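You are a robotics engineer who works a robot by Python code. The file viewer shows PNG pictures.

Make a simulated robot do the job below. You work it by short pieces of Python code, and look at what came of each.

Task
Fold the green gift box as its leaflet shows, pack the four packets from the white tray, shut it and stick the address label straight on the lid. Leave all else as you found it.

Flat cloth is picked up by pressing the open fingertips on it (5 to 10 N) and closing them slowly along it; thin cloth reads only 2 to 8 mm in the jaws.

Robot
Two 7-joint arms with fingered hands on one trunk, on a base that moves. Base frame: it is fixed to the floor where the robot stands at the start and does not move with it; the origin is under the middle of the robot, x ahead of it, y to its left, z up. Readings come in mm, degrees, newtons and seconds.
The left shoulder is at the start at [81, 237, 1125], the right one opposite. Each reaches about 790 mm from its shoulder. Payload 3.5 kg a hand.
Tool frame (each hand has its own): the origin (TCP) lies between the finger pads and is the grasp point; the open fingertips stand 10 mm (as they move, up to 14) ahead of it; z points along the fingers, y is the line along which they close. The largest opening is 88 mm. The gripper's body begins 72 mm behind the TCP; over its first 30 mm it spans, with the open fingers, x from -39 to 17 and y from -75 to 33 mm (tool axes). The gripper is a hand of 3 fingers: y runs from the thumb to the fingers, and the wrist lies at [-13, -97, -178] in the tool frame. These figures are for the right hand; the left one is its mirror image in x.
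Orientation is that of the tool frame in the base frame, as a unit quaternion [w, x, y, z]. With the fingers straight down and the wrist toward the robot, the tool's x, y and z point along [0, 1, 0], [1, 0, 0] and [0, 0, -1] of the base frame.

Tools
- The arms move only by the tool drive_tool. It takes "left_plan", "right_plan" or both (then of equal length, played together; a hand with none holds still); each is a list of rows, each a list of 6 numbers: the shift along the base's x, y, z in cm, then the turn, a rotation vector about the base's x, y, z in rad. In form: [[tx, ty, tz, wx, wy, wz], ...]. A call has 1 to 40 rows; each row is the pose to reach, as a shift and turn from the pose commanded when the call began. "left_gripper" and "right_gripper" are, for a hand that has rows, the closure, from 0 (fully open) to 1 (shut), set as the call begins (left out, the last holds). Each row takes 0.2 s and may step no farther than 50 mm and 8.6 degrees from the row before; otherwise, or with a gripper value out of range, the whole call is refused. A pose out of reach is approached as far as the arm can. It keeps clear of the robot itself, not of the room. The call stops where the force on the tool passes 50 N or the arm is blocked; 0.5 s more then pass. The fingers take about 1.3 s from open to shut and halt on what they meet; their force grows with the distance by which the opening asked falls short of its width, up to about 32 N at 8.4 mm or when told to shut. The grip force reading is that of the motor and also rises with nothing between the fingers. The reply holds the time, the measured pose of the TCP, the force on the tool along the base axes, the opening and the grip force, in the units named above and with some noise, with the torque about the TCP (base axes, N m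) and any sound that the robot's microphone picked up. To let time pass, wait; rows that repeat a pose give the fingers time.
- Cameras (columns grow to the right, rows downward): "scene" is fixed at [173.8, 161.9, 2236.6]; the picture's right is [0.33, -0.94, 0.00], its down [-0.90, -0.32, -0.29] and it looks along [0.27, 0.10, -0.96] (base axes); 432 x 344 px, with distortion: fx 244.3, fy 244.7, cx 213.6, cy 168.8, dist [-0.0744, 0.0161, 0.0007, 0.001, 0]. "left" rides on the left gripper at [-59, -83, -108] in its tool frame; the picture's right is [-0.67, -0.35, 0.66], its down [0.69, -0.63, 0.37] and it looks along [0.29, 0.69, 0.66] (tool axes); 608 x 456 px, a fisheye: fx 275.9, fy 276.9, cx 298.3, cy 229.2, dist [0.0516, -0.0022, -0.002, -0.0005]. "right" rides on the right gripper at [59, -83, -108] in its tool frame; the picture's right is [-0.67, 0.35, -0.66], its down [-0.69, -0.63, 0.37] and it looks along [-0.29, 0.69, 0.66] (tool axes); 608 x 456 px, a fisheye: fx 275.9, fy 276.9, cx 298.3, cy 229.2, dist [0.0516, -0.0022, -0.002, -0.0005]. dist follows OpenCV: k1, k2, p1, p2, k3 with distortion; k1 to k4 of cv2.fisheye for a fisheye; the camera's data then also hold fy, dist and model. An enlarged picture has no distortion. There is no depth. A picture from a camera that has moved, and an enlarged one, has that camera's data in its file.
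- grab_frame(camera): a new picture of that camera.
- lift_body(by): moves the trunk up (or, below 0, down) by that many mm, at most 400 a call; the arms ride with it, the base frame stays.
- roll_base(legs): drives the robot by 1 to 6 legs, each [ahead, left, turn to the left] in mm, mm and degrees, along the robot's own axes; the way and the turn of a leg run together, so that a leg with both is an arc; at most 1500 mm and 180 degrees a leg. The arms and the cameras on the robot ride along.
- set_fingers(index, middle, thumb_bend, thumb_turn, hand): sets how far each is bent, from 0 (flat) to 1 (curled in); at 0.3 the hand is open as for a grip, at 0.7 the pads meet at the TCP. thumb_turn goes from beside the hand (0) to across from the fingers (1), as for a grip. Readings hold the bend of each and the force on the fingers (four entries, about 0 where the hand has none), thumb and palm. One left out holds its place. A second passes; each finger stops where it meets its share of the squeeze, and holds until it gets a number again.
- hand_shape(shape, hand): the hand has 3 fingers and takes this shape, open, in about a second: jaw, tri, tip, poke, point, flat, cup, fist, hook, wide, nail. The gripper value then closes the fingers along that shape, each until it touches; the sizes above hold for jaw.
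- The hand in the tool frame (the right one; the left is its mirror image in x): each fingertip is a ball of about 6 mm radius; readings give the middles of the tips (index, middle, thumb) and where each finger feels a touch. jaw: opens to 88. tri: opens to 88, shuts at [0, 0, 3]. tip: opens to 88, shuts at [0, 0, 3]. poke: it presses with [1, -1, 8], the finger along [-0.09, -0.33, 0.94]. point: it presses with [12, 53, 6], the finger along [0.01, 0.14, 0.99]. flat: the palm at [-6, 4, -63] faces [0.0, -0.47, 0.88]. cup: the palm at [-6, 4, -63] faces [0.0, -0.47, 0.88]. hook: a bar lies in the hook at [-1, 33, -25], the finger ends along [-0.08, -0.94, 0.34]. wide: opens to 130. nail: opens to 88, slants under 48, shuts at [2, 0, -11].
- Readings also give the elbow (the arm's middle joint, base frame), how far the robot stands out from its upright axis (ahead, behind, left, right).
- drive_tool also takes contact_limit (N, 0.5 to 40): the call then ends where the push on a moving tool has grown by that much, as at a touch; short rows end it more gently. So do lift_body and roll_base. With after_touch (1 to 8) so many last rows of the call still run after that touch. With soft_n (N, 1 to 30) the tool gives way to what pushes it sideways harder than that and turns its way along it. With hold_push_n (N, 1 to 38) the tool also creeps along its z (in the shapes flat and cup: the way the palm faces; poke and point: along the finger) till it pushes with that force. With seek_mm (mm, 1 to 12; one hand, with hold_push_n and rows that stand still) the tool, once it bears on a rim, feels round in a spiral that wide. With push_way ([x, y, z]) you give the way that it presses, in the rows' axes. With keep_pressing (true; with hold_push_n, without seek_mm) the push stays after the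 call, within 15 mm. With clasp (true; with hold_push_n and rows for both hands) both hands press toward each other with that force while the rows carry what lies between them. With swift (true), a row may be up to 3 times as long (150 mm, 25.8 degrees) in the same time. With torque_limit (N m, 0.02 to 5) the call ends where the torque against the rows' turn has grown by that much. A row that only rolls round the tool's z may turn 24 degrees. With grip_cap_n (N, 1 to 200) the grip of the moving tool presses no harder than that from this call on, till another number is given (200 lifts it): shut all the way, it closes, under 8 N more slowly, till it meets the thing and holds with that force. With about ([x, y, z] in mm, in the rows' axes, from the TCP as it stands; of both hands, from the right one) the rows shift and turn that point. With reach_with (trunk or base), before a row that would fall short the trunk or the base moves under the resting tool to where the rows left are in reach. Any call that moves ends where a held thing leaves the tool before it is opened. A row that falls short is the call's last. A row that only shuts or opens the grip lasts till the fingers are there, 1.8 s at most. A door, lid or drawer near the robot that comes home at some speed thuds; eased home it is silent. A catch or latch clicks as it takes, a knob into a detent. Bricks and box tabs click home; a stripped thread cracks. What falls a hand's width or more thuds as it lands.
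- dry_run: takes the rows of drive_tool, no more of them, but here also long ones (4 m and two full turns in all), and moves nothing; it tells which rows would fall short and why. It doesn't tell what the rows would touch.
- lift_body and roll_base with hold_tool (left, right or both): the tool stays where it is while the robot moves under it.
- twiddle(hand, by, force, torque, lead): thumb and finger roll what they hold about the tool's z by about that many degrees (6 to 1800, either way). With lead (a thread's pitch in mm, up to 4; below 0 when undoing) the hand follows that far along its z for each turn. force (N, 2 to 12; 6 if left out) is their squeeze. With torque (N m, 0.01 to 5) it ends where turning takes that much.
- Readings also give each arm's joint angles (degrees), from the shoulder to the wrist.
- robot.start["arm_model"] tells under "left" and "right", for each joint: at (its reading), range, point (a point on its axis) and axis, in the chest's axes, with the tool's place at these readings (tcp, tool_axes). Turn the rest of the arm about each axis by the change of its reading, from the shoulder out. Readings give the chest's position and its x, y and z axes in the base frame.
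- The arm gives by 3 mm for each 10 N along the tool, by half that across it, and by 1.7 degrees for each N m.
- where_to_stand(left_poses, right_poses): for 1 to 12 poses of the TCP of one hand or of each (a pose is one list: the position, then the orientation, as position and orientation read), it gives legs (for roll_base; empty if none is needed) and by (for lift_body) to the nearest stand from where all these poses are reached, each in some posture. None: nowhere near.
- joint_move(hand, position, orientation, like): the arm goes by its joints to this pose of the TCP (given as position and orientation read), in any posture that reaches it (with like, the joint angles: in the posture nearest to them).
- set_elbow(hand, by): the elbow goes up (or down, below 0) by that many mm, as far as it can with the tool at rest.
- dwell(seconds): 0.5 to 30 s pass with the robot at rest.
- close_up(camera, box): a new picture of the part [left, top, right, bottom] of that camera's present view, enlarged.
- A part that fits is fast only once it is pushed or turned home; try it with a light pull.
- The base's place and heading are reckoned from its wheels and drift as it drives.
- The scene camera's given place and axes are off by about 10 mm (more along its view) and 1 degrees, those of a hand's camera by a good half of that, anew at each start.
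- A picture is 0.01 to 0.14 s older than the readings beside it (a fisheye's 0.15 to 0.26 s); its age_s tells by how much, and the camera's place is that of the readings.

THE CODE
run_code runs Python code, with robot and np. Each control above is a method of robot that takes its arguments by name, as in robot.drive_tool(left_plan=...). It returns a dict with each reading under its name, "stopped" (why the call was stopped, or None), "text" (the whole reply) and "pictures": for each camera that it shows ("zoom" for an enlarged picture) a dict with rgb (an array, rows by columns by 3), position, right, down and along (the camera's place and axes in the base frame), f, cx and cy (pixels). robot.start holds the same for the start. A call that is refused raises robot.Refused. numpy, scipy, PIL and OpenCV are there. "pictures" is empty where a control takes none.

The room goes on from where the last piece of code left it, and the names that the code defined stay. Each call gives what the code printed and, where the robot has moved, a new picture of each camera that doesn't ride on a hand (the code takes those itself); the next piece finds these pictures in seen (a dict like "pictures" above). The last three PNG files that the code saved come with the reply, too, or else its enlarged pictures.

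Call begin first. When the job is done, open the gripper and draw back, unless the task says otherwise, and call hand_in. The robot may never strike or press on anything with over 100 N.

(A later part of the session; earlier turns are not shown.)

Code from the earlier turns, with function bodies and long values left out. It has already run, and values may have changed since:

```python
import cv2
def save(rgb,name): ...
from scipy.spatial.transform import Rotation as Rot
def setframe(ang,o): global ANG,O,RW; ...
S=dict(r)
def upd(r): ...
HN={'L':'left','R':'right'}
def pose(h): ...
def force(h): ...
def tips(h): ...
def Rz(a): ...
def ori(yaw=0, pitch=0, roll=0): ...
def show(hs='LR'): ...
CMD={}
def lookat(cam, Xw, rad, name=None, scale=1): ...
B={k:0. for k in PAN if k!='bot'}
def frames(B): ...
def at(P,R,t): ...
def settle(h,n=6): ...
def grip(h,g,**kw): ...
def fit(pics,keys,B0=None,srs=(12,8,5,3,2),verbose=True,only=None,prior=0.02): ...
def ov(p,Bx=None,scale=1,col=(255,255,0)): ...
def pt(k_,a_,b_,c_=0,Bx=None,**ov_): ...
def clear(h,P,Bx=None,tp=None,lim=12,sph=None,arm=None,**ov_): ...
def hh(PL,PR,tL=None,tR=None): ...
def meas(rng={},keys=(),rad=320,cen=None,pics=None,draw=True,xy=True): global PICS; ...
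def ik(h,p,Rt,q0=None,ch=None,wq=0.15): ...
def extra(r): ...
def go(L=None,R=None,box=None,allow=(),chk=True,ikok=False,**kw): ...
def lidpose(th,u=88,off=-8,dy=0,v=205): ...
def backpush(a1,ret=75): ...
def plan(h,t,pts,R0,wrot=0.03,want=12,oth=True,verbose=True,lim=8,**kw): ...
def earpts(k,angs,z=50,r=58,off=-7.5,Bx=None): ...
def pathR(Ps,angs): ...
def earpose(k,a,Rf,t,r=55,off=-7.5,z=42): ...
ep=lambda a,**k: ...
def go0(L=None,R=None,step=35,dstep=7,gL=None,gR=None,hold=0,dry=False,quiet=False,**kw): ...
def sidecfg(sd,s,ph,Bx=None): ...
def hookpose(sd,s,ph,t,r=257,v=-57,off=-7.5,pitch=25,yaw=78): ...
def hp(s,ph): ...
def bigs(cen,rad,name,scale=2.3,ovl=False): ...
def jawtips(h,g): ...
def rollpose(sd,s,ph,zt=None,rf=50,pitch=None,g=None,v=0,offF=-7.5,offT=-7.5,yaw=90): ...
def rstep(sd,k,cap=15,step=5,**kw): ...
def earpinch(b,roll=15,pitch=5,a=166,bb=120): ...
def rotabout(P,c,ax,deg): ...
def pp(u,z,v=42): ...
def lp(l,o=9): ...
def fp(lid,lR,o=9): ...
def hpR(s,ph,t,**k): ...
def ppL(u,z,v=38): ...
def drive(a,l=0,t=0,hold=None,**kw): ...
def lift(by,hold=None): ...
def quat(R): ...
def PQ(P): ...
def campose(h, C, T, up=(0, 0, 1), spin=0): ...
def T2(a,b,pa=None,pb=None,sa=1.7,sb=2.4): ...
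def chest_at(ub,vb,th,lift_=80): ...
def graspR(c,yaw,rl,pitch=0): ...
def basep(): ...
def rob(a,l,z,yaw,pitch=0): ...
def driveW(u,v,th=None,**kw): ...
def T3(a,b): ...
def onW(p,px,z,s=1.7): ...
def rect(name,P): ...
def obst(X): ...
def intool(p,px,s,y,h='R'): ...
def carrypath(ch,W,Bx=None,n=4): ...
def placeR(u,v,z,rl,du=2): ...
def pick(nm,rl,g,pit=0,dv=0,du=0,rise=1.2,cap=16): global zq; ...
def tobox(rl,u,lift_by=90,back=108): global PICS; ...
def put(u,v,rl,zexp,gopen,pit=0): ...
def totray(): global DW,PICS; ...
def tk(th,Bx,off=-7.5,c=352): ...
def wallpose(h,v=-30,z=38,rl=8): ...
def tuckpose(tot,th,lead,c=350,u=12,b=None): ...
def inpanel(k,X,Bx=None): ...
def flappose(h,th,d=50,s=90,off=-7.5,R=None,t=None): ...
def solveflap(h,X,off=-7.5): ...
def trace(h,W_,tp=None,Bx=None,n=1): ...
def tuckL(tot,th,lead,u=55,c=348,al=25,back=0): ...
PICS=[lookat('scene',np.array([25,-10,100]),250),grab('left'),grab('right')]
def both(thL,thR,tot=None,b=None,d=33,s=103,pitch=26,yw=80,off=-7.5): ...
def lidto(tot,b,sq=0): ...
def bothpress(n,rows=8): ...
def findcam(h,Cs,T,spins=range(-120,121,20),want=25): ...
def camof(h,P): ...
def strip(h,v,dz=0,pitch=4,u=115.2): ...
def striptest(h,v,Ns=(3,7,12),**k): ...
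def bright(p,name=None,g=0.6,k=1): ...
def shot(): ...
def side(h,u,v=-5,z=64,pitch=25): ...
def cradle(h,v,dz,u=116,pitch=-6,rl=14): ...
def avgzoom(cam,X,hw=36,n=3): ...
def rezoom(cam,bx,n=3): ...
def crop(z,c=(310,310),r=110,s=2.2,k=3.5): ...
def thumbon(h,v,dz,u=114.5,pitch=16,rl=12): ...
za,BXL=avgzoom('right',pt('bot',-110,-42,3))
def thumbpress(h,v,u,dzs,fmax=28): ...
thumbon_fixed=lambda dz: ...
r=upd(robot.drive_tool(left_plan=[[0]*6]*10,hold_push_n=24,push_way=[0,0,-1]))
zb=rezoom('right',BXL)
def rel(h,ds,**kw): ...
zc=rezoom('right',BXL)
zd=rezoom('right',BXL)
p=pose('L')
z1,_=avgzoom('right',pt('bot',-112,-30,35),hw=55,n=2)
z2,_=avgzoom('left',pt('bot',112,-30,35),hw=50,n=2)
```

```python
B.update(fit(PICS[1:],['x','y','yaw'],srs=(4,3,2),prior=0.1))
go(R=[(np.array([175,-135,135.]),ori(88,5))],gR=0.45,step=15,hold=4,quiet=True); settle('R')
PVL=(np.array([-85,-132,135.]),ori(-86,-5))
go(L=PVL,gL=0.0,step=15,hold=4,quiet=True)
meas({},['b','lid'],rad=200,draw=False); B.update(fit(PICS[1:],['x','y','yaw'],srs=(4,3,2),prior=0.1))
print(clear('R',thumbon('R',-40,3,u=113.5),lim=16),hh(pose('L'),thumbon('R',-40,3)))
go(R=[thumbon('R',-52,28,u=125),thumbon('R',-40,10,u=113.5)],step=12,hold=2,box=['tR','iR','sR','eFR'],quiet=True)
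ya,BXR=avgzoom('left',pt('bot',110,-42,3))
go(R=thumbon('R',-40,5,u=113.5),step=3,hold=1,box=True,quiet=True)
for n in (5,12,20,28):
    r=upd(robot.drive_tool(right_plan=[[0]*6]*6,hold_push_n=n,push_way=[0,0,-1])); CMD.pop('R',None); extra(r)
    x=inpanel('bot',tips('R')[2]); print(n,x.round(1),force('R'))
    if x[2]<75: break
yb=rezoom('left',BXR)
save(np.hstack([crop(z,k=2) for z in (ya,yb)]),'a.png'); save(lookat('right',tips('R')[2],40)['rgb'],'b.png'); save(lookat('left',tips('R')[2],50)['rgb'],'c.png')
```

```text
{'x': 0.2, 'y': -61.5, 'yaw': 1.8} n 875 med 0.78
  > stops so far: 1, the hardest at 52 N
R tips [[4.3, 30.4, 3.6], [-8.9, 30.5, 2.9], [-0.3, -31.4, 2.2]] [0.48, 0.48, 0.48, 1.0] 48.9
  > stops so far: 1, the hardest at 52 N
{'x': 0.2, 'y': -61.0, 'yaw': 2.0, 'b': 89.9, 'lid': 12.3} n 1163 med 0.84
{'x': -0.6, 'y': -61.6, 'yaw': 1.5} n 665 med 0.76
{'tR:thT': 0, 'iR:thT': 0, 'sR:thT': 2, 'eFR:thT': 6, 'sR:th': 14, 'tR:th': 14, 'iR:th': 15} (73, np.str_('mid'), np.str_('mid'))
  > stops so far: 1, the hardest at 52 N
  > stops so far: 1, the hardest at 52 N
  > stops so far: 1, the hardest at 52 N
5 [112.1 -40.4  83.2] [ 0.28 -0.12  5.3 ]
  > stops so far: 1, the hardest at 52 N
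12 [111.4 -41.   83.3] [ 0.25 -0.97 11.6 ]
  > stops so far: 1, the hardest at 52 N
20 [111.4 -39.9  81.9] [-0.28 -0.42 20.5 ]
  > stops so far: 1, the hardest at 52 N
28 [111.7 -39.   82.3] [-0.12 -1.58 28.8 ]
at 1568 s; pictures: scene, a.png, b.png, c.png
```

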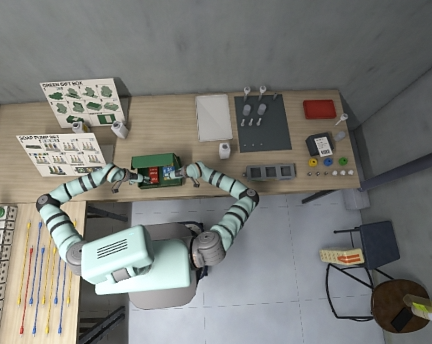

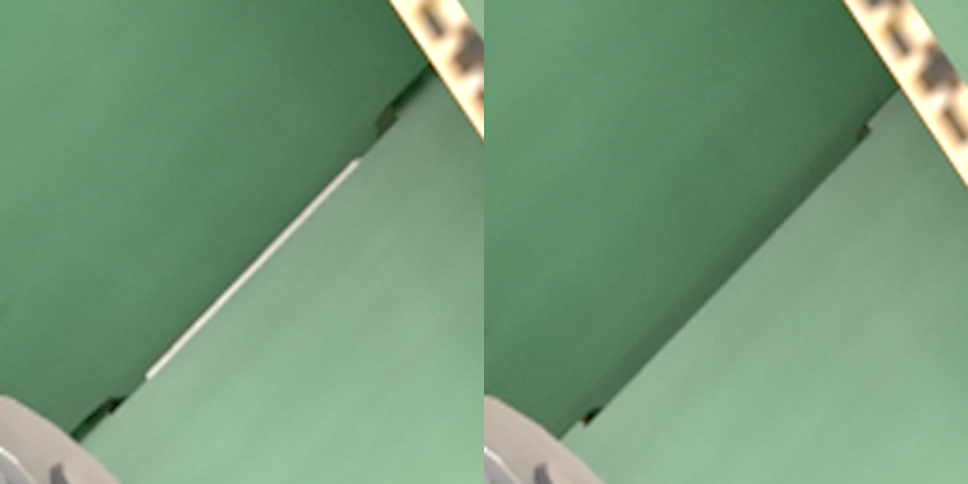

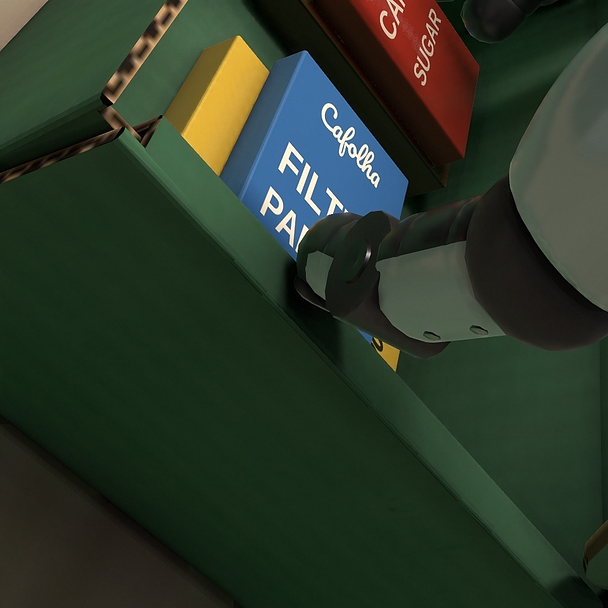

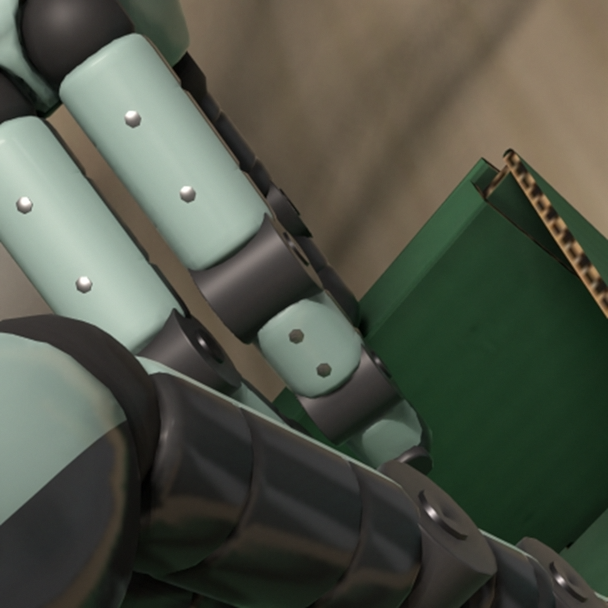

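```python
_extra0=extra
def extra(r):
    _extra0({'text':'\n'.join(l for l in r['text'].split('\n') if not l.startswith('stops so far: 1,'))})
upd(robot.dwell(seconds=15))
rel('R',[[0,0,z] for z in (2,4,6,8,10,13,16,20,24,24,24)]); upd(robot.dwell(seconds=3))
yc=rezoom('left',BXR); save(np.hstack([crop(z,k=2) for z in (ya,yb,yc)]),'d.png')
p=pose('R'); go(R=[(p[0]+[0,-5,15],p[1]),(p[0]+[70,-25,45],p[1])],step=10,hold=1,box=True,quiet=True)
grip('L',0.45)
meas({'x':(-10,10,1)},['b','lid'],rad=200,draw=False); B.update(fit(PICS[1:],['x','y','yaw'],srs=(4,3,2),prior=0.1))
go(L=[thumbon('L',-55,28,u=115),thumbon('L',-44,10)],step=12,hold=2,box=['tL','iL','sL','eFL'],quiet=True)
go(L=thumbon('L',-44,5),step=3,hold=1,box=True,quiet=True)
for n in (5,12,18):
    r=upd(robot.drive_tool(left_plan=[[0]*6]*6,hold_push_n=n,push_way=[0,0,-1])); CMD.pop('L',None); extra(r)
    x=inpanel('bot',tips('L')[2]); print(n,x.round(1),force('L'))
    if x[2]<75: break
rel('L',[[0,0,z] for z in (2,4,6,8,10,13,16,20,24,24)])
p=pose('L'); go(L=[(p[0]+[0,-5,15],p[1]),(p[0]+[-70,-25,45],p[1])],step=10,hold=2,box=True,quiet=True)
meas({'x':(-10,10,1)},['b','lid','tuck','lL','lR','f'],rad=200,draw=False)
save(ov(PICS[1],scale=1.7),'b.png'); save(ov(PICS[2],scale=1.7),'c.png')
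```

```text
L tips [[-4.1, 30.3, 3.6], [8.8, 29.6, 2.8], [-0.2, -31.5, 0.9]] [0.48, 0.48, 0.49, 1.0] 47.5
 scan x 0.0 240.8 med 190.8
{'x': 0.4, 'y': -61.5, 'yaw': 1.8, 'b': 88.5, 'lid': 14.1} n 1227 med 0.88
{'x': -0.5, 'y': -62.1, 'yaw': 1.5} n 772 med 0.78
5 [-115.   -41.7   83.2] [-1.83 -0.75  4.8 ]
12 [-114.7  -41.7   83.1] [-0.29 -0.96 13.9 ]
18 [-115.3  -42.4   83.1] [ 0.25 -0.43 19.8 ]
 scan x 0.0 263.8 med 196.0
{'x': -0.4, 'y': -61.3, 'yaw': 2.0, 'b': 87.9, 'lid': 14.7, 'tuck': 74.5, 'lL': 75.0, 'lR': 75.7, 'f': 89.2} n 1432 med 0.89
at 1606 s; pictures: scene, d.png, b.png, c.png
```

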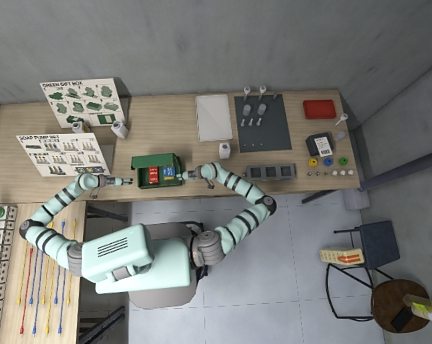

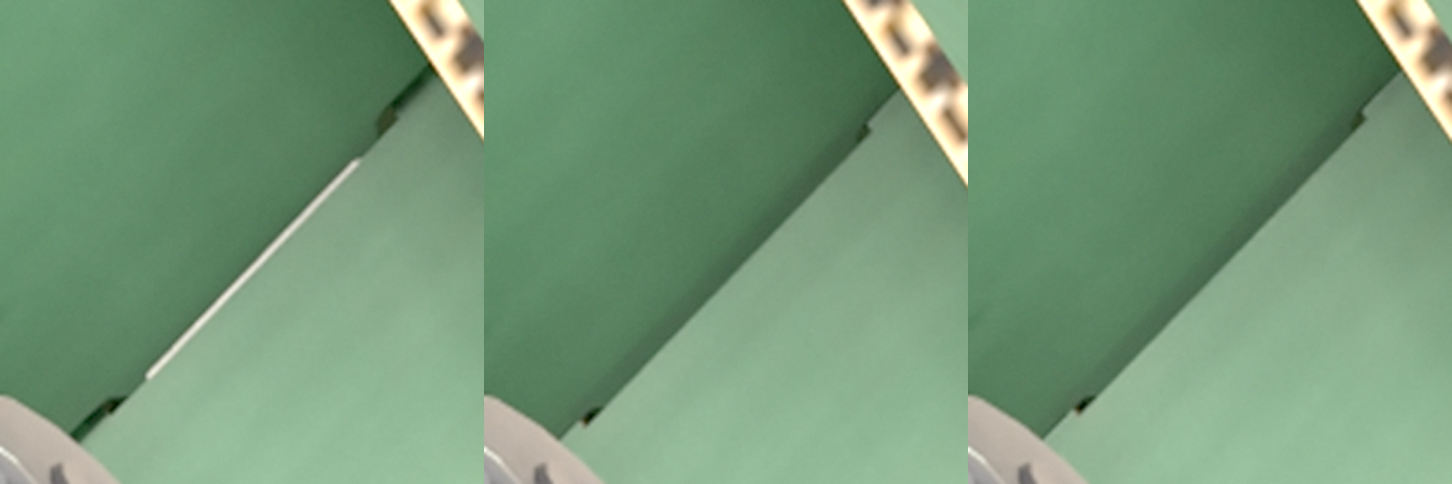

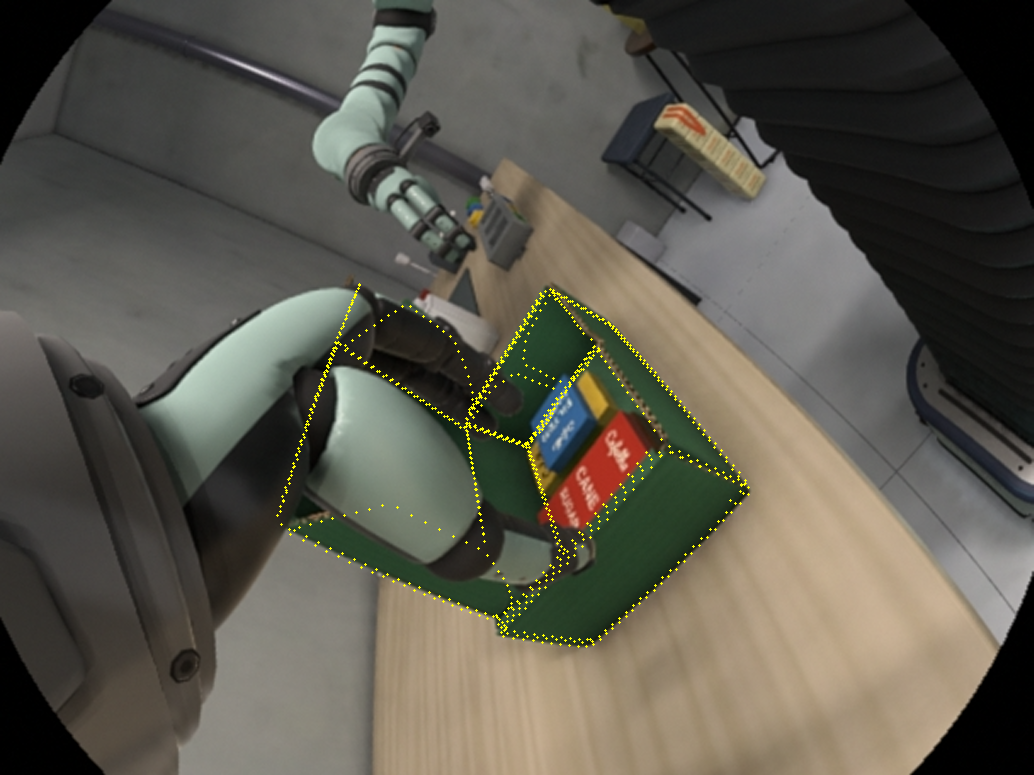

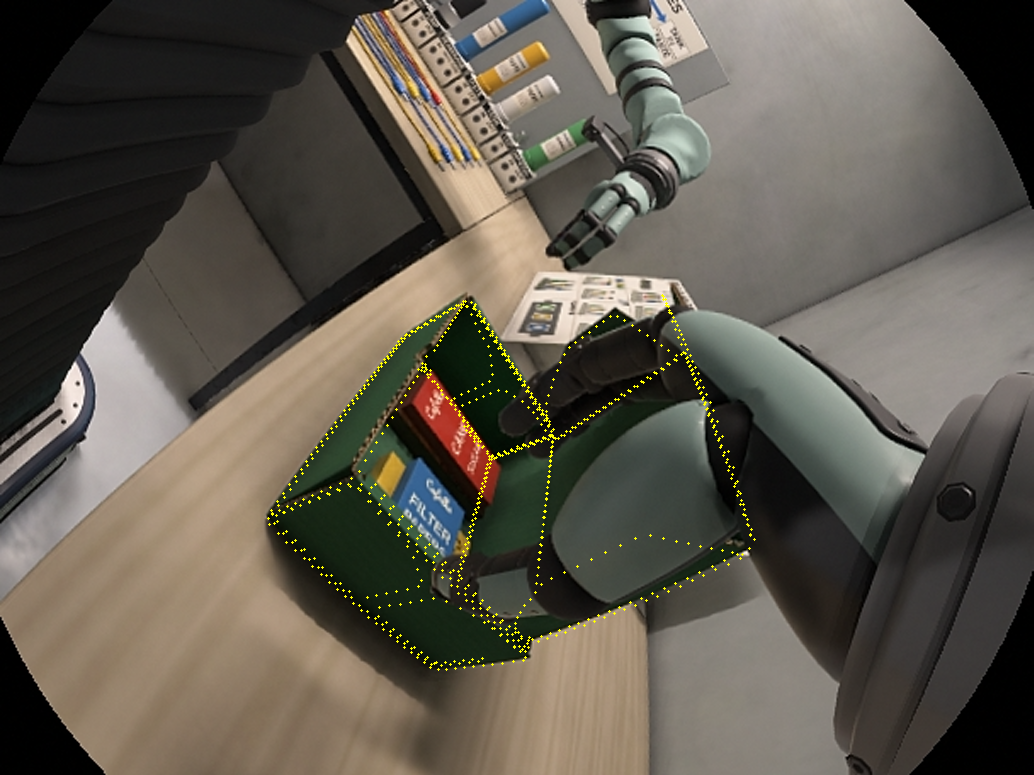

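```python
B['tuck']=71
def lidgrip(h,tot,b,thf=93,tht=79,d=27,s=106,c=19,uf=82,tw=15,g=None,offT=-7.5,offF=-7.5,Bq=None):
    sx=1 if h=='R' else -1; Bx={**(Bq or B),'b':b,'lid':tot-b,'lL':thf,'lR':thf,'tuck':tht}
    T=pt('l'+h,sx*(106+d),149.5+s,offT,Bx=Bx); F=pt('tuck',sx*uf,299.5+c,offF,Bx=Bx)
    y=F-T; D=np.linalg.norm(y); y/=D; inw=-sx*(Rz(Bx['yaw'])@[1,0,0]); z=inw-y*(inw@y); z/=np.linalg.norm(z)
    z=Rot.from_rotvec(np.radians(-sx*tw)*y).as_matrix()@z
    R=np.c_[np.cross(y,z),y,z]; gg=(49.6-(D-0.5)/2)/43.2
    tp=jawtips(h,gg if g is None else g)
    return at(T,R,tp[2]),gg,Bx
for tw in (0,15):
  q={'L':None,'R':None}
  for tot in (102,125,148):
    for h in 'LR':
        P,gg,Bx=lidgrip(h,tot,89,tw=tw); q[h],e,er,J=ik(h,*P,q[h])
        print(tw,tot,h,round(gg,2),P[0].round(),P[1][:,2].round(2),J[5].round(),q[h].round(),round(e),clear(h,P,Bx=Bx,tp=jawtips(h,gg),arm=J,lim=12))
```

```text
0 102 L 0.42 [-100.  -37.  201.] [ 0.88  0.04 -0.47] [-303.  -31.  201.] [ 39.  38. -36.  64. -51.  86.  52.] 0 {'tuck:ixT': -1, 'tuck:midT': -1, 'lL:thT': 0, 'lid:midT': 5, 'tuck:ix': 11, 'tuck:mid': 12}
0 102 R 0.42 [ 97. -30. 201.] [-0.88 -0.02 -0.47] [299. -10. 201.] [ 39.  33. -33.  64. -57.  85.  55.] 0 {'tuck:ixT': -1, 'tuck:midT': -1, 'lR:thT': 0, 'lid:midT': 5, 'tuck:ix': 11, 'tuck:mid': 12}
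0 125 L 0.42 [-98. -82. 172.] [ 0.87  0.23 -0.43] [-301.  -77.  176.] [ 29.  39. -34.  75. -56.  85.  30.] 0 {'tuck:ixT': -1, 'tuck:midT': -1, 'lL:thT': 0, 'lid:midT': 5, 'tuck:ix': 11, 'tuck:mid': 12}
0 125 R 0.42 [ 99. -75. 172.] [-0.89  0.17 -0.43] [300. -56. 176.] [ 29.  34. -31.  75. -61.  85.  33.] 0 {'tuck:ixT': -1, 'tuck:midT': -1, 'lR:thT': 0, 'lid:midT': 5, 'tuck:ix': 11, 'tuck:mid': 12}
0 148 L 0.42 [ -97. -113.  127.] [ 0.87  0.38 -0.32] [-300. -110.  136.] [ 23.  38. -34.  76. -61.  89.   2.] 0 {'tuck:ixT': -1, 'tuck:midT': -1, 'lL:thT': 0, 'lid:midT': 5, 'tuck:ix': 11, 'tuck:mid': 12}
0 148 R 0.42 [ 100. -106.  127.] [-0.89  0.32 -0.32] [302. -89. 136.] [ 23.  34. -32.  76. -66.  88.   5.] 0 {'tuck:ixT': -1, 'tuck:midT': -1, 'lR:thT': 0, 'lid:midT': 5, 'tuck:ix': 11, 'tuck:mid': 12}
15 102 L 0.42 [-100.  -37.  201.] [ 0.84  0.3  -0.45] [-299.  -78.  198.] [ 28.  38. -28.  79. -50.  66.  55.] 0 {'tuck:ixT': -1, 'lL:thT': 0, 'tuck:midT': 1, 'lid:midT': 5, 'tuck:ix': 10}
15 102 R 0.42 [ 97. -30. 201.] [-0.86  0.24 -0.45] [298. -57. 198.] [ 28.  33. -25.  79. -57.  66.  58.] 0 {'tuck:ixT': -1, 'lR:thT': 0, 'tuck:midT': 1, 'lid:midT': 5, 'tuck:ix': 10}
15 125 L 0.42 [-98. -83. 172.] [ 0.84  0.45 -0.31] [-297. -119.  155.] [ 19.  35. -25.  83. -54.  75.  25.] 0 {'tuck:ixT': -1, 'lL:thT': 0, 'tuck:midT': 1, 'lid:midT': 5, 'tuck:ix': 10}
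15 125 R 0.42 [ 99. -76. 172.] [-0.86  0.4  -0.31] [299. -98. 156.] [ 19.  30. -23.  83. -59.  74.  28.] 0 {'tuck:ixT': -1, 'lR:thT': 0, 'tuck:midT': 1, 'lid:midT': 5, 'tuck:ix': 10}
15 148 L 0.42 [ -97. -113.  127.] [ 0.83  0.54 -0.12] [-296. -141.  100.] [ 16.  32. -27.  76. -59.  88. -10.] 0 {'tuck:ixT': -1, 'lL:thT': 0, 'tuck:midT': 1, 'lid:midT': 5, 'tuck:ix': 10}
15 148 R 0.42 [ 100. -106.  127.] [-0.87  0.48 -0.12] [ 300. -120.  100.] [ 16.  28. -26.  76. -64.  87.  -8.] 0 {'tuck:ixT': -1, 'lR:thT': 0, 'tuck:midT': 1, 'lid:midT': 5, 'tuck:ix': 10}
at 1606 s; pictures: none, as the robot has not moved
```

```python
tot=B['b']+B['lid']; b0=B['b']; print(tot)
def off(P,h,out=0,ds=0,dd=0,Bx=None):
    Rl=frames(Bx or B)['lid'][0]; sx=1 if h=='R' else -1
    return (P[0]+Rl@np.array([sx*out,ds,dd]),P[1])
G={h:lidgrip(h,tot,b0,tw=8)[0] for h in 'LR'}; gg=lidgrip('L',tot,b0)[1]
go(L=[(np.array([-200,-125,175.]),ori(-85,35)),off(G['L'],'L',75,16)],R=[(np.array([200,-120,175.]),ori(88,35)),off(G['R'],'R',75,16)],gL=gg,gR=gg,step=20,hold=3,quiet=True); settle('L'); settle('R')
meas({},['b','lid','tuck','lL','lR'],rad=230,draw=False); tot=B['b']+B['lid']; b0=B['b']
G={h:lidgrip(h,tot,b0,tw=8)[0] for h in 'LR'}
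go(L=off(G['L'],'L',18,13),R=off(G['R'],'R',18,13),step=12,hold=2,box=['tuck','lL','lR'])
meas({},['b','lid','tuck','lL','lR'],rad=230)
for h in 'LR': print([inpanel('lid',t).round(1) for t in tips(h)])
```

```text
102.5578691452257
L tips [[-5.0, 30.7, 2.9], [8.7, 32.3, 2.6], [-0.2, -32.7, 3.6]] [0.47, 0.47, 0.47, 0.99] 51.7
R tips [[4.8, 30.8, 4.5], [-8.3, 31.3, 3.3], [0.1, -31.4, 3.6]] [0.47, 0.47, 0.47, 1.0] 51.4
{'x': 0.2, 'y': -61.1, 'yaw': 2.1, 'b': 92.9, 'lid': 8.2, 'tuck': 70.7, 'lL': 74.5, 'lR': 82.3} n 1504 med 0.84
L p [-116.2  -42.1  217.4] y [0.47 0.   0.88] z [ 0.87  0.18 -0.46] F [ 0.1  0.3 -0.5] w 51.7 gf 0.0 ff [0.0, 0.0, 0.0, 0.0, 0.0, 0.0] el [-401. -336.  260.] q [ 33  45 -36  77 -41  72  54]
R p [115.8 -34.2 215.3] y [-0.47 -0.03  0.88] z [-0.88  0.12 -0.46] F [ 0.1  0.3 -0.6] w 51.4 gf 0.0 ff [0.0, 0.1, 0.1, 0.1, 0.0, 0.1] el [ 428. -307.  248.] q [ 33  41 -34  77 -46  71  56]
{'x': 0.7, 'y': -60.6, 'yaw': 1.9, 'b': 91.1, 'lid': 11.0, 'tuck': 68.3, 'lL': 73.7, 'lR': 85.5} n 1412 med 0.85
[array([-98.7, 326.1,  21.1]), array([-100. ,  325.9,    7.4]), array([-128.3,  270.2,   27.4])]
[array([ 96.9, 323.3,  21.2]), array([ 99.4, 322.6,   8.3]), array([127.6, 269.3,  27.2])]
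at 1611 s; pictures: scene, a.png, b.png, c.png
```

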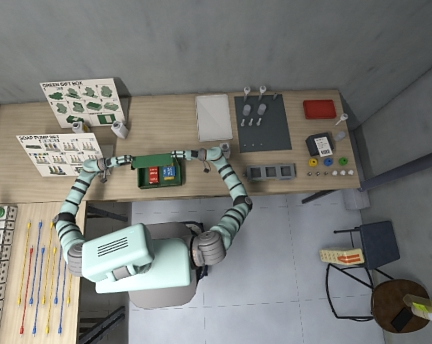

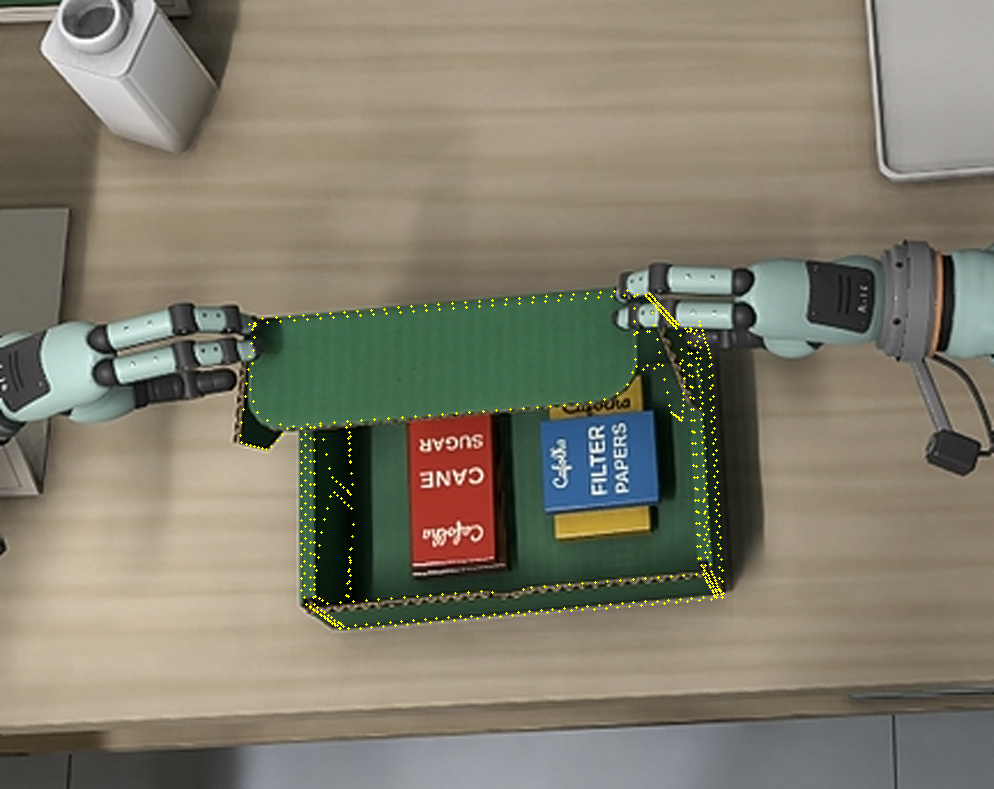

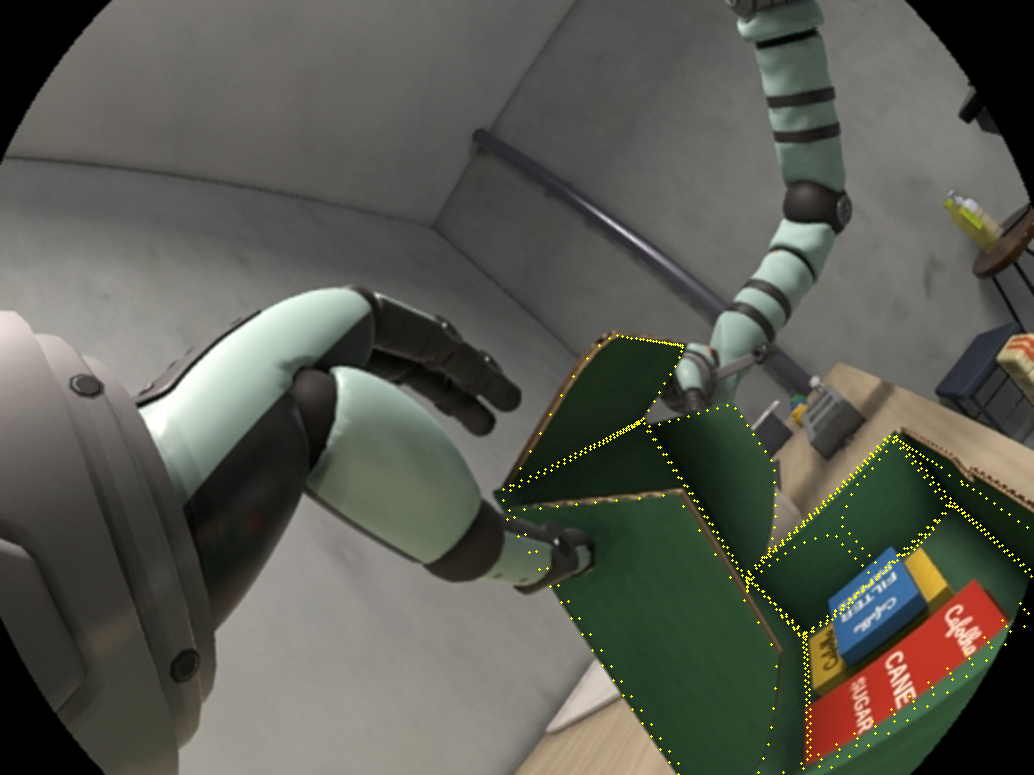

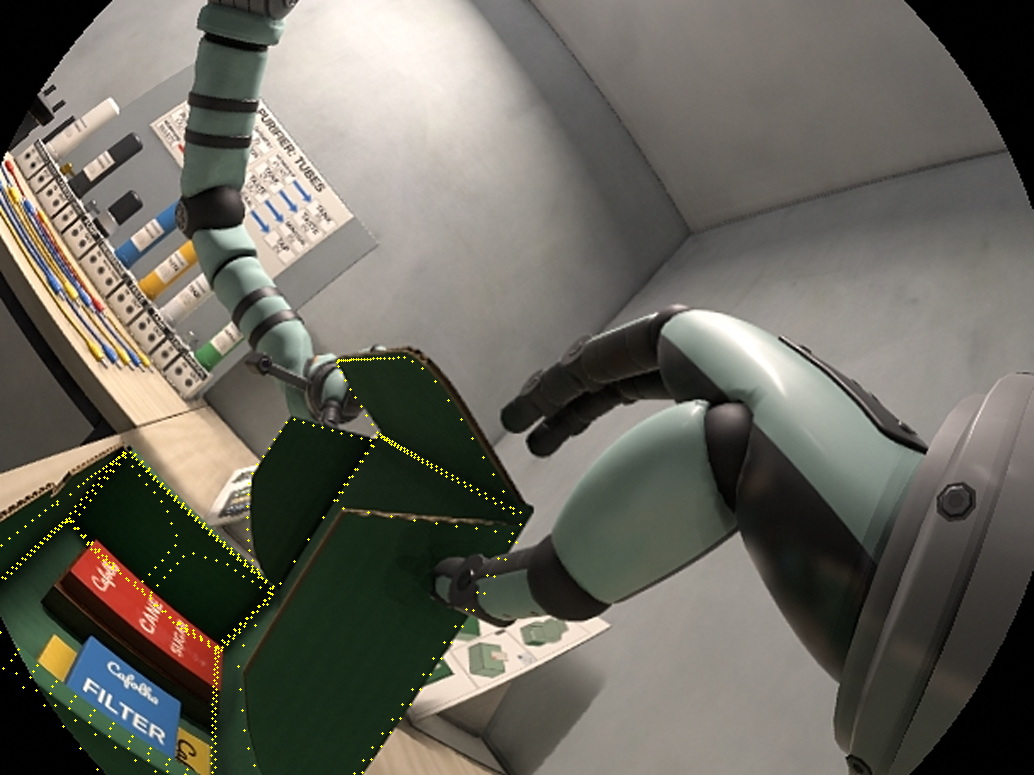

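```python
B['lR']=76
CL,CR=CMD.get('L',pose('L')),CMD.get('R',pose('R'))
WL=[off(CL,'L',-6,0,3),off(CL,'L',-13,-1,4),off(CL,'L',-13.5,-11,4)]; WR=[off(CR,'R',-6,0,3),off(CR,'R',-12.5,0,4),off(CR,'R',-13,-8.5,4)]
go(L=WL,R=WR,step=4,hold=3,box=True); B.update(lL=93,lR=93,tuck=76)
meas({'lL':(80,106),'lR':(80,106),'tuck':(64,90)},['b','lid'],rad=230)
for h in 'LR': print([inpanel('lid',t).round(1) for t in tips(h)])
```

```text
L p [-99.5 -41.6 204.3] y [0.47 0.   0.88] z [ 0.87  0.18 -0.46] F [-1.6 -0.8  0.7] w 50.9 gf 0.2 ff [0.0, 0.0, 0.0, 0.0, 1.6, 0.0] el [-394. -331.  253.] q [ 34  43 -37  76 -41  70  53]
R p [103.4 -37.5 204.9] y [-0.47 -0.03  0.88] z [-0.88  0.12 -0.47] F [1.  0.5 1.1] w 51.3 gf 0.1 ff [0.1, 0.0, 0.0, 0.0, 1.0, 0.1] el [ 417. -305.  240.] q [ 33  39 -35  77 -47  70  56]
 scan lL 94.0 21.1 med 19.4
 scan lR 90.0 18.8 med 16.1
 scan tuck 70.0 36.3 med 16.4
{'x': 0.8, 'y': -60.4, 'yaw': 2.2, 'lL': 91.5, 'lR': 87.3, 'tuck': 69.8, 'b': 92.8, 'lid': 9.0} n 1314 med 0.79
[array([-82. , 312.8,  22.3]), array([-83.3, 312.6,   8.6]), array([-113.3,  257.9,   28.6])]
[array([ 84.3, 313.3,  25.5]), array([ 86.8, 312.7,  12.5]), array([116.4, 259.3,  31.4])]
at 1614 s; pictures: scene, a.png, b.png, c.png
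```

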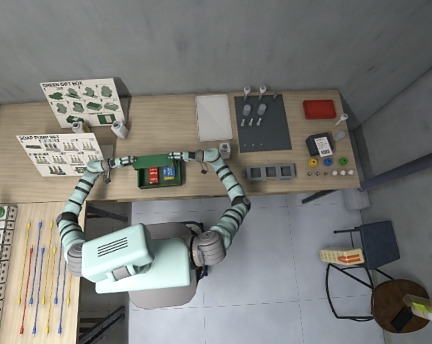

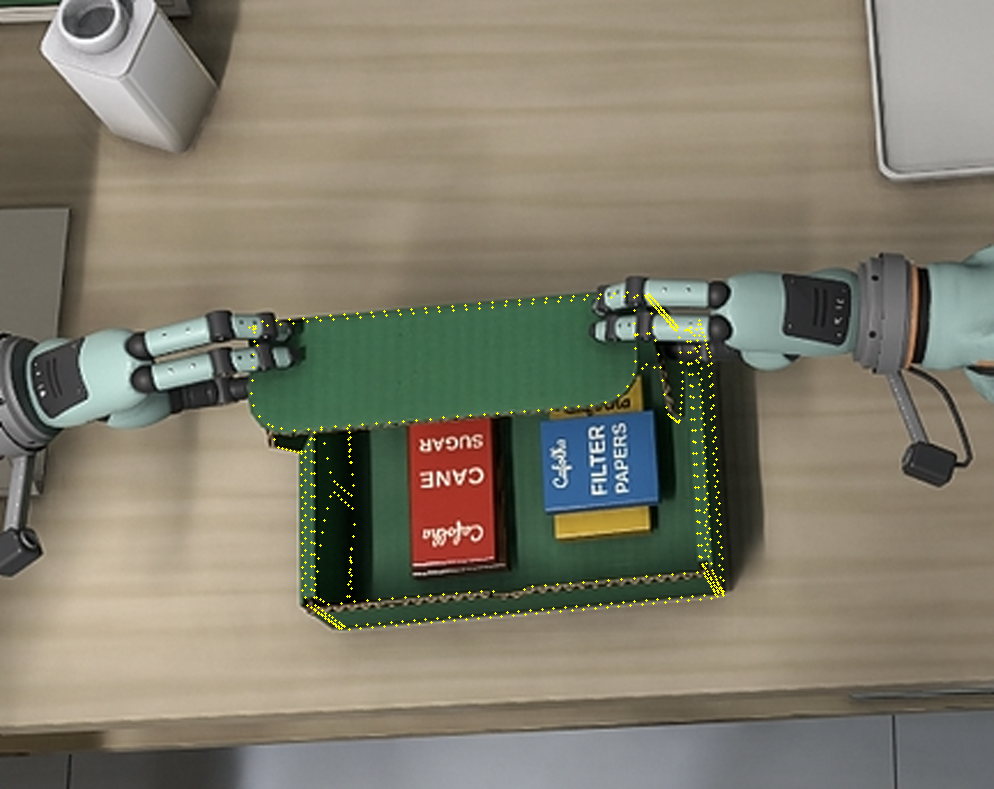

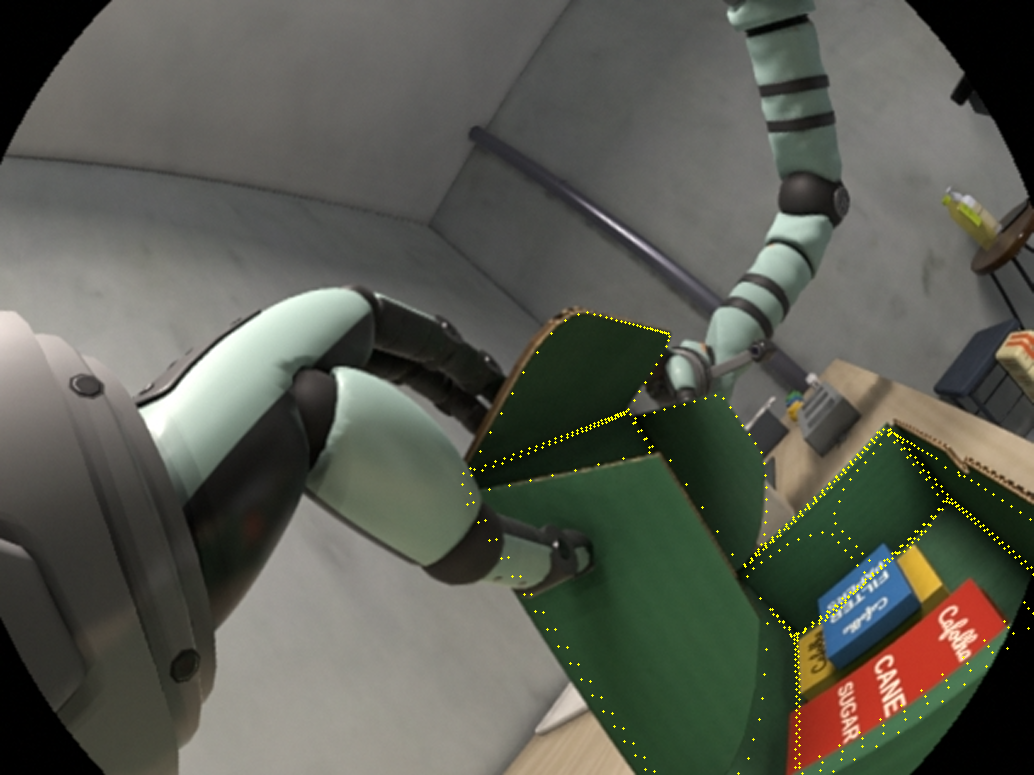

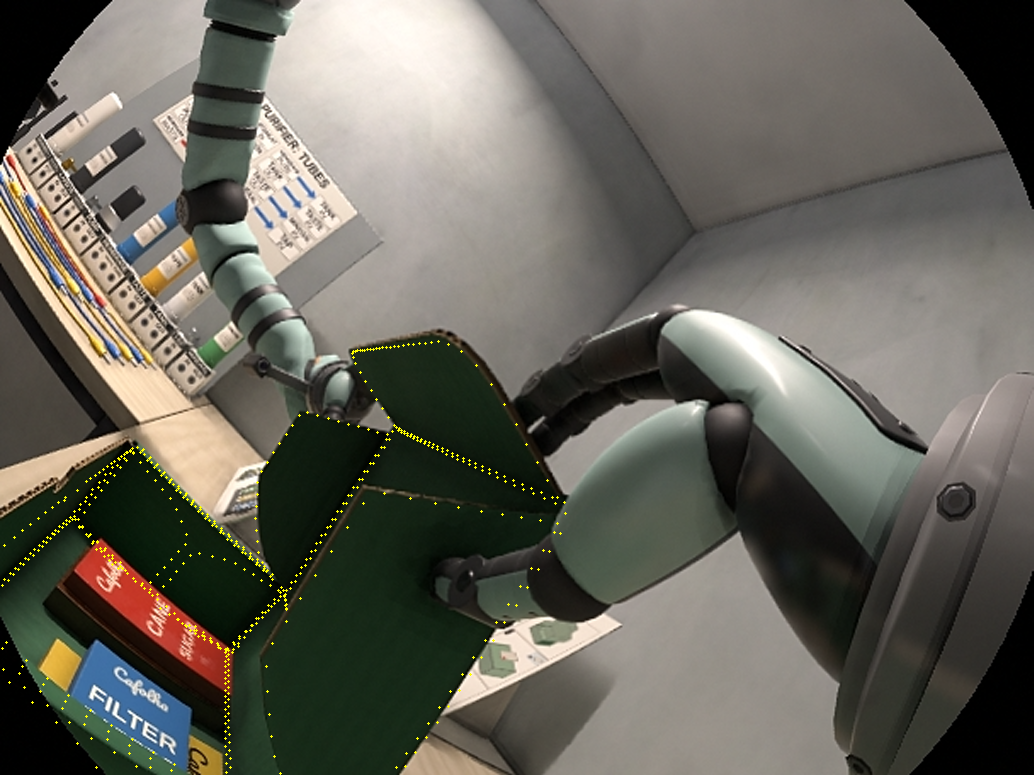

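```python
B.update(b=88.5,lid=13.8)
CL,CR=CMD.get('L',pose('L')),CMD.get('R',pose('R')); print(CL[0]-pose('L')[0],CR[0]-pose('R')[0])
for ds in (-2,-4,-6,-8):
    go(L=off(CL,'L',-1.5,ds,0.5),R=off(CR,'R',-3.5,ds,0),step=2,hold=3,box=True,quiet=True)
    fl=RW.T@np.array(S['left_mean force']); fr=RW.T@np.array(S['right_mean force'])
    print(ds,fl.round(1),fr.round(1),S['left_finger forces'],S['right_finger forces'])
    if fl[2]+fr[2]>3.2: break
CL,CR=CMD.get('L',pose('L')),CMD.get('R',pose('R'))
hinge=pt('lid',0,149.5,0); axu=Rz(B['yaw'])@[1,0,0]
def swing(a): return rotabout(CL,hinge,axu,a),rotabout(CR,hinge,axu,a)
W_=[swing(a) for a in (3,6,9,12,15)]
go(L=[w[0] for w in W_],R=[w[1] for w in W_],step=4,dstep=2,hold=3,box=True); B['lid']+=15
meas({'lid':(15,38),'y':(-70,-52),'lL':(80,106),'lR':(80,106),'tuck':(64,96)},['b'],rad=230)
for h in 'LR': print([inpanel('lid',t).round(1) for t in tips(h)])
```

```text
[-3.89 -2.27 -0.96] [-0.63  0.78  0.88]
-2 [-1.7 -0.6  0.7] [ 2.  -0.2  1.4] [2.1, 0.0, 0.0, 0.0, 2.7, 0.1] [0.0, 0.0, 0.0, 0.0, 1.3, 0.0]
-4 [-1.  -1.8  3.7] [ 1.9 -0.1  0.6] [1.9, 1.2, 0.1, 0.0, 1.8, 0.0] [0.0, 0.0, 0.1, 0.1, 1.0, 0.1]
L p [-98.5 -72.8 183.7] y [ 0.47 -0.22  0.85] z [ 0.87  0.29 -0.41] F [-1.3 -2.2  4.4] w 42.1 gf 0.8 ff [2.0, 2.1, 0.1, 0.0, 1.8, 0.0] el [-395. -358.  235.] q [ 28  42 -35  80 -45  74  35]
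R p [100.  -67.8 182.4] y [-0.47 -0.26  0.85] z [-0.88  0.23 -0.41] F [1.2 0.2 0.4] w 50.3 gf 0.0 ff [0.1, 0.0, 0.1, 0.0, 1.4, 0.0] el [ 421. -332.  222.] q [ 27  38 -33  81 -50  72  38]
 scan lid 31.0 97.6 med 54.3
 scan y -60.0 313.2 med 240.6
 scan lL 106.0 26.5 med 22.5
 scan lR 90.0 20.0 med 17.9
 scan tuck 80.0 34.4 med 21.0
{'x': 0.4, 'y': -60.1, 'yaw': 2.0, 'lid': 26.9, 'lL': 99.3, 'lR': 90.6, 'tuck': 80.4, 'b': 91.0} n 1467 med 0.78
[array([-81.6, 307.4,  22.8]), array([-85. , 306.3,   9.8]), array([-110. ,  260.2,   28.6])]
[array([ 80.1, 312.2,  25.4]), array([ 82.6, 309.5,  12. ]), array([113. , 256.4,  32. ])]
at 1620 s; pictures: scene, a.png, b.png, c.png
```

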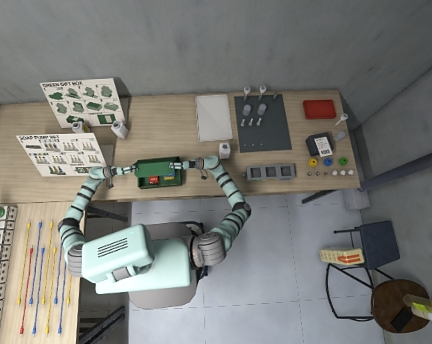

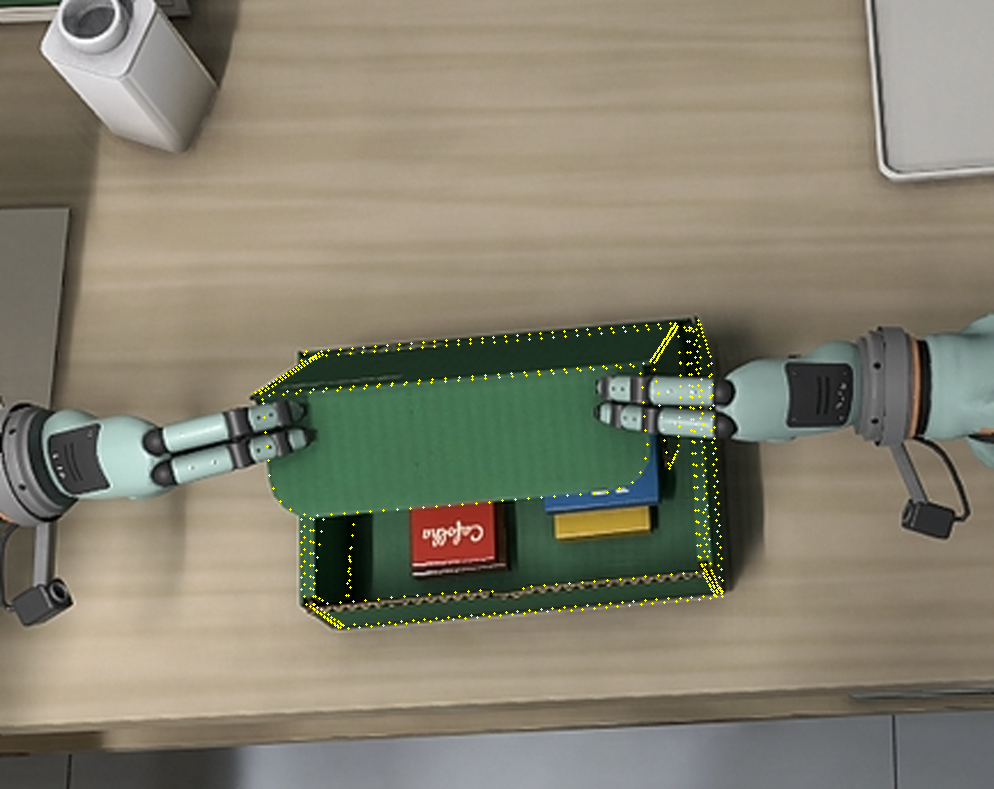

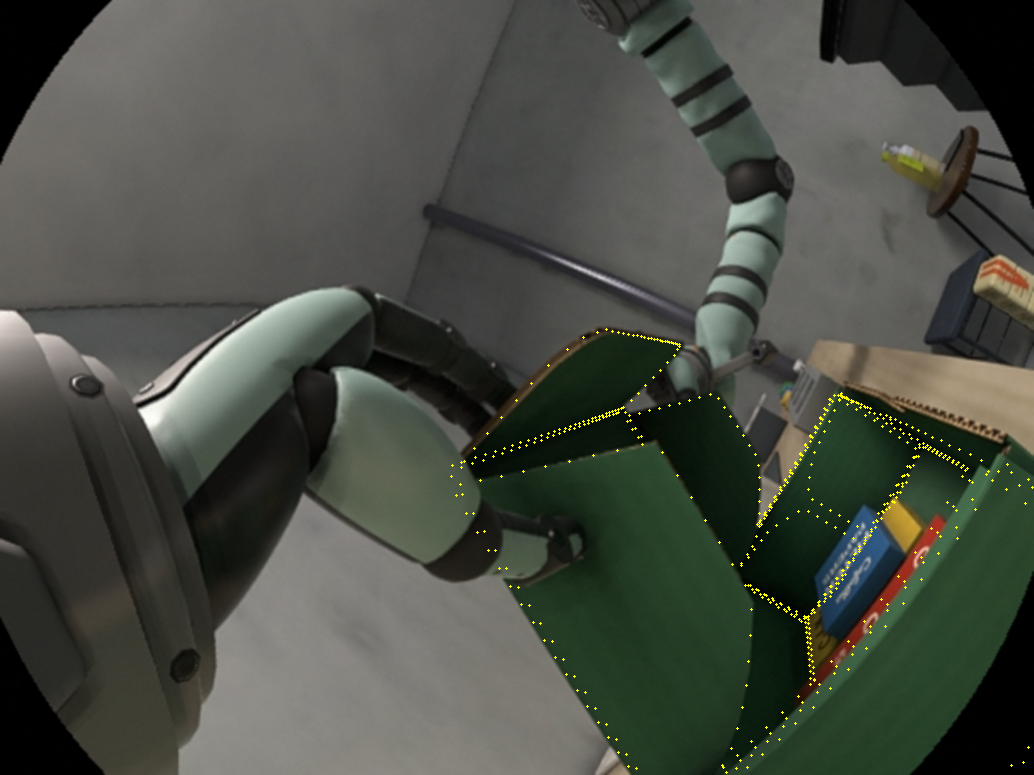

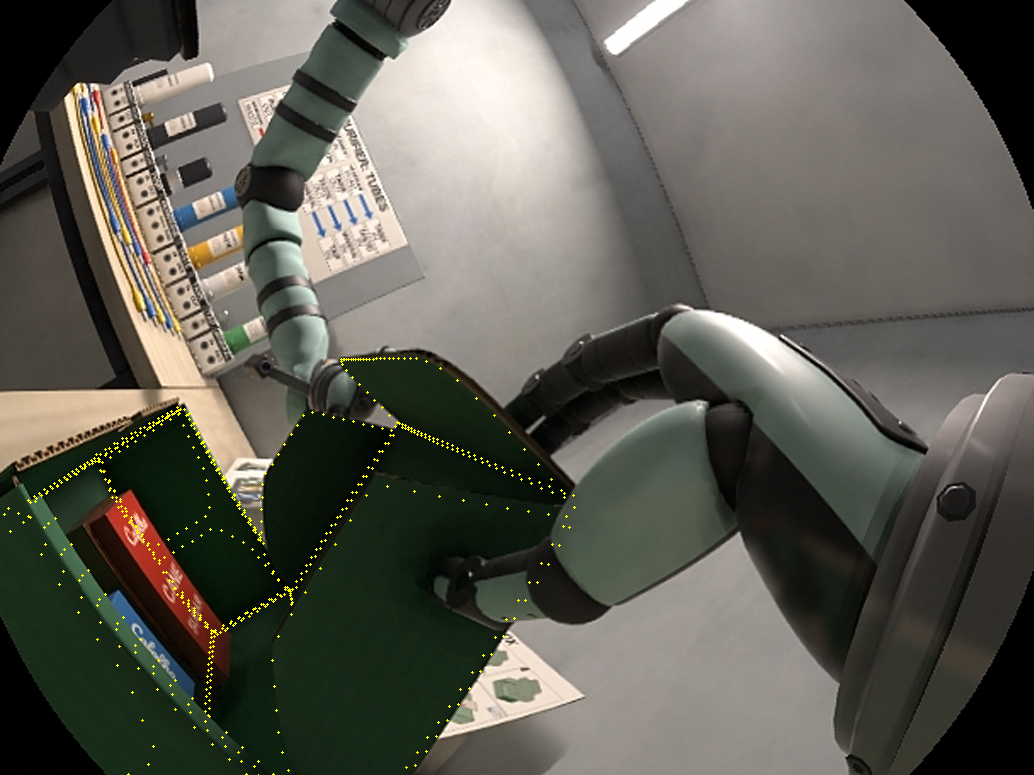

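```python
B.update(b=89.5,lid=28.4)
CL,CR=CMD.get('L',pose('L')),CMD.get('R',pose('R'))
CL=off(CL,'L',1.5,0,0); CR=off(CR,'R',-1,-2.5,0)
hinge=pt('lid',0,149.5,0)
W_=[swing(a) for a in (1,4,8,12,16)]
go(L=[w[0] for w in W_],R=[w[1] for w in W_],step=4,dstep=2,hold=3,box=True); B['lid']+=16
meas({'lid':(32,54),'y':(-70,-52),'lL':(80,106),'lR':(80,106),'tuck':(64,96)},['b'],rad=230)
for h in 'LR': print([inpanel('lid',t).round(1) for t in tips(h)])
```

```text
L p [-100.8  -97.6  155.3] y [ 0.49 -0.44  0.75] z [ 0.86  0.4  -0.32] F [-0.6 -1.2  2.7] w 41.4 gf 0.5 ff [1.0, 1.4, 0.0, 0.1, 1.0, 0.0] el [-395. -377.  220.] q [ 22  40 -34  80 -49  79  15]
R p [ 99.6 -92.5 152.9] y [-0.46 -0.48  0.75] z [-0.88  0.33 -0.33] F [ 0.9 -0.7  1.9] w 46.1 gf 0.9 ff [0.4, 1.5, 0.1, 0.1, 1.2, 0.1] el [ 412. -350.  208.] q [ 23  36 -33  80 -54  78  18]
 scan lid 44.0 100.2 med 66.8
 scan y -58.0 279.1 med 215.6
 scan lL 94.0 22.0 med 20.3
 scan lR 86.0 18.1 med 16.9
 scan tuck 84.0 36.7 med 17.8
{'x': 0.2, 'y': -62.1, 'yaw': 1.7, 'lid': 47.2, 'lL': 97.6, 'lR': 86.8, 'tuck': 83.8, 'b': 86.9} n 1288 med 0.8
[array([-85.7, 307.6,  24.8]), array([-87.8, 306.8,  10.8]), array([-113.1,  261. ,   30. ])]
[array([ 81.3, 308.9,  26.5]), array([ 81.8, 307.5,  12.6]), array([110.1, 258.5,  32.8])]
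at 1623 s; pictures: scene, a.png, b.png, c.png
```

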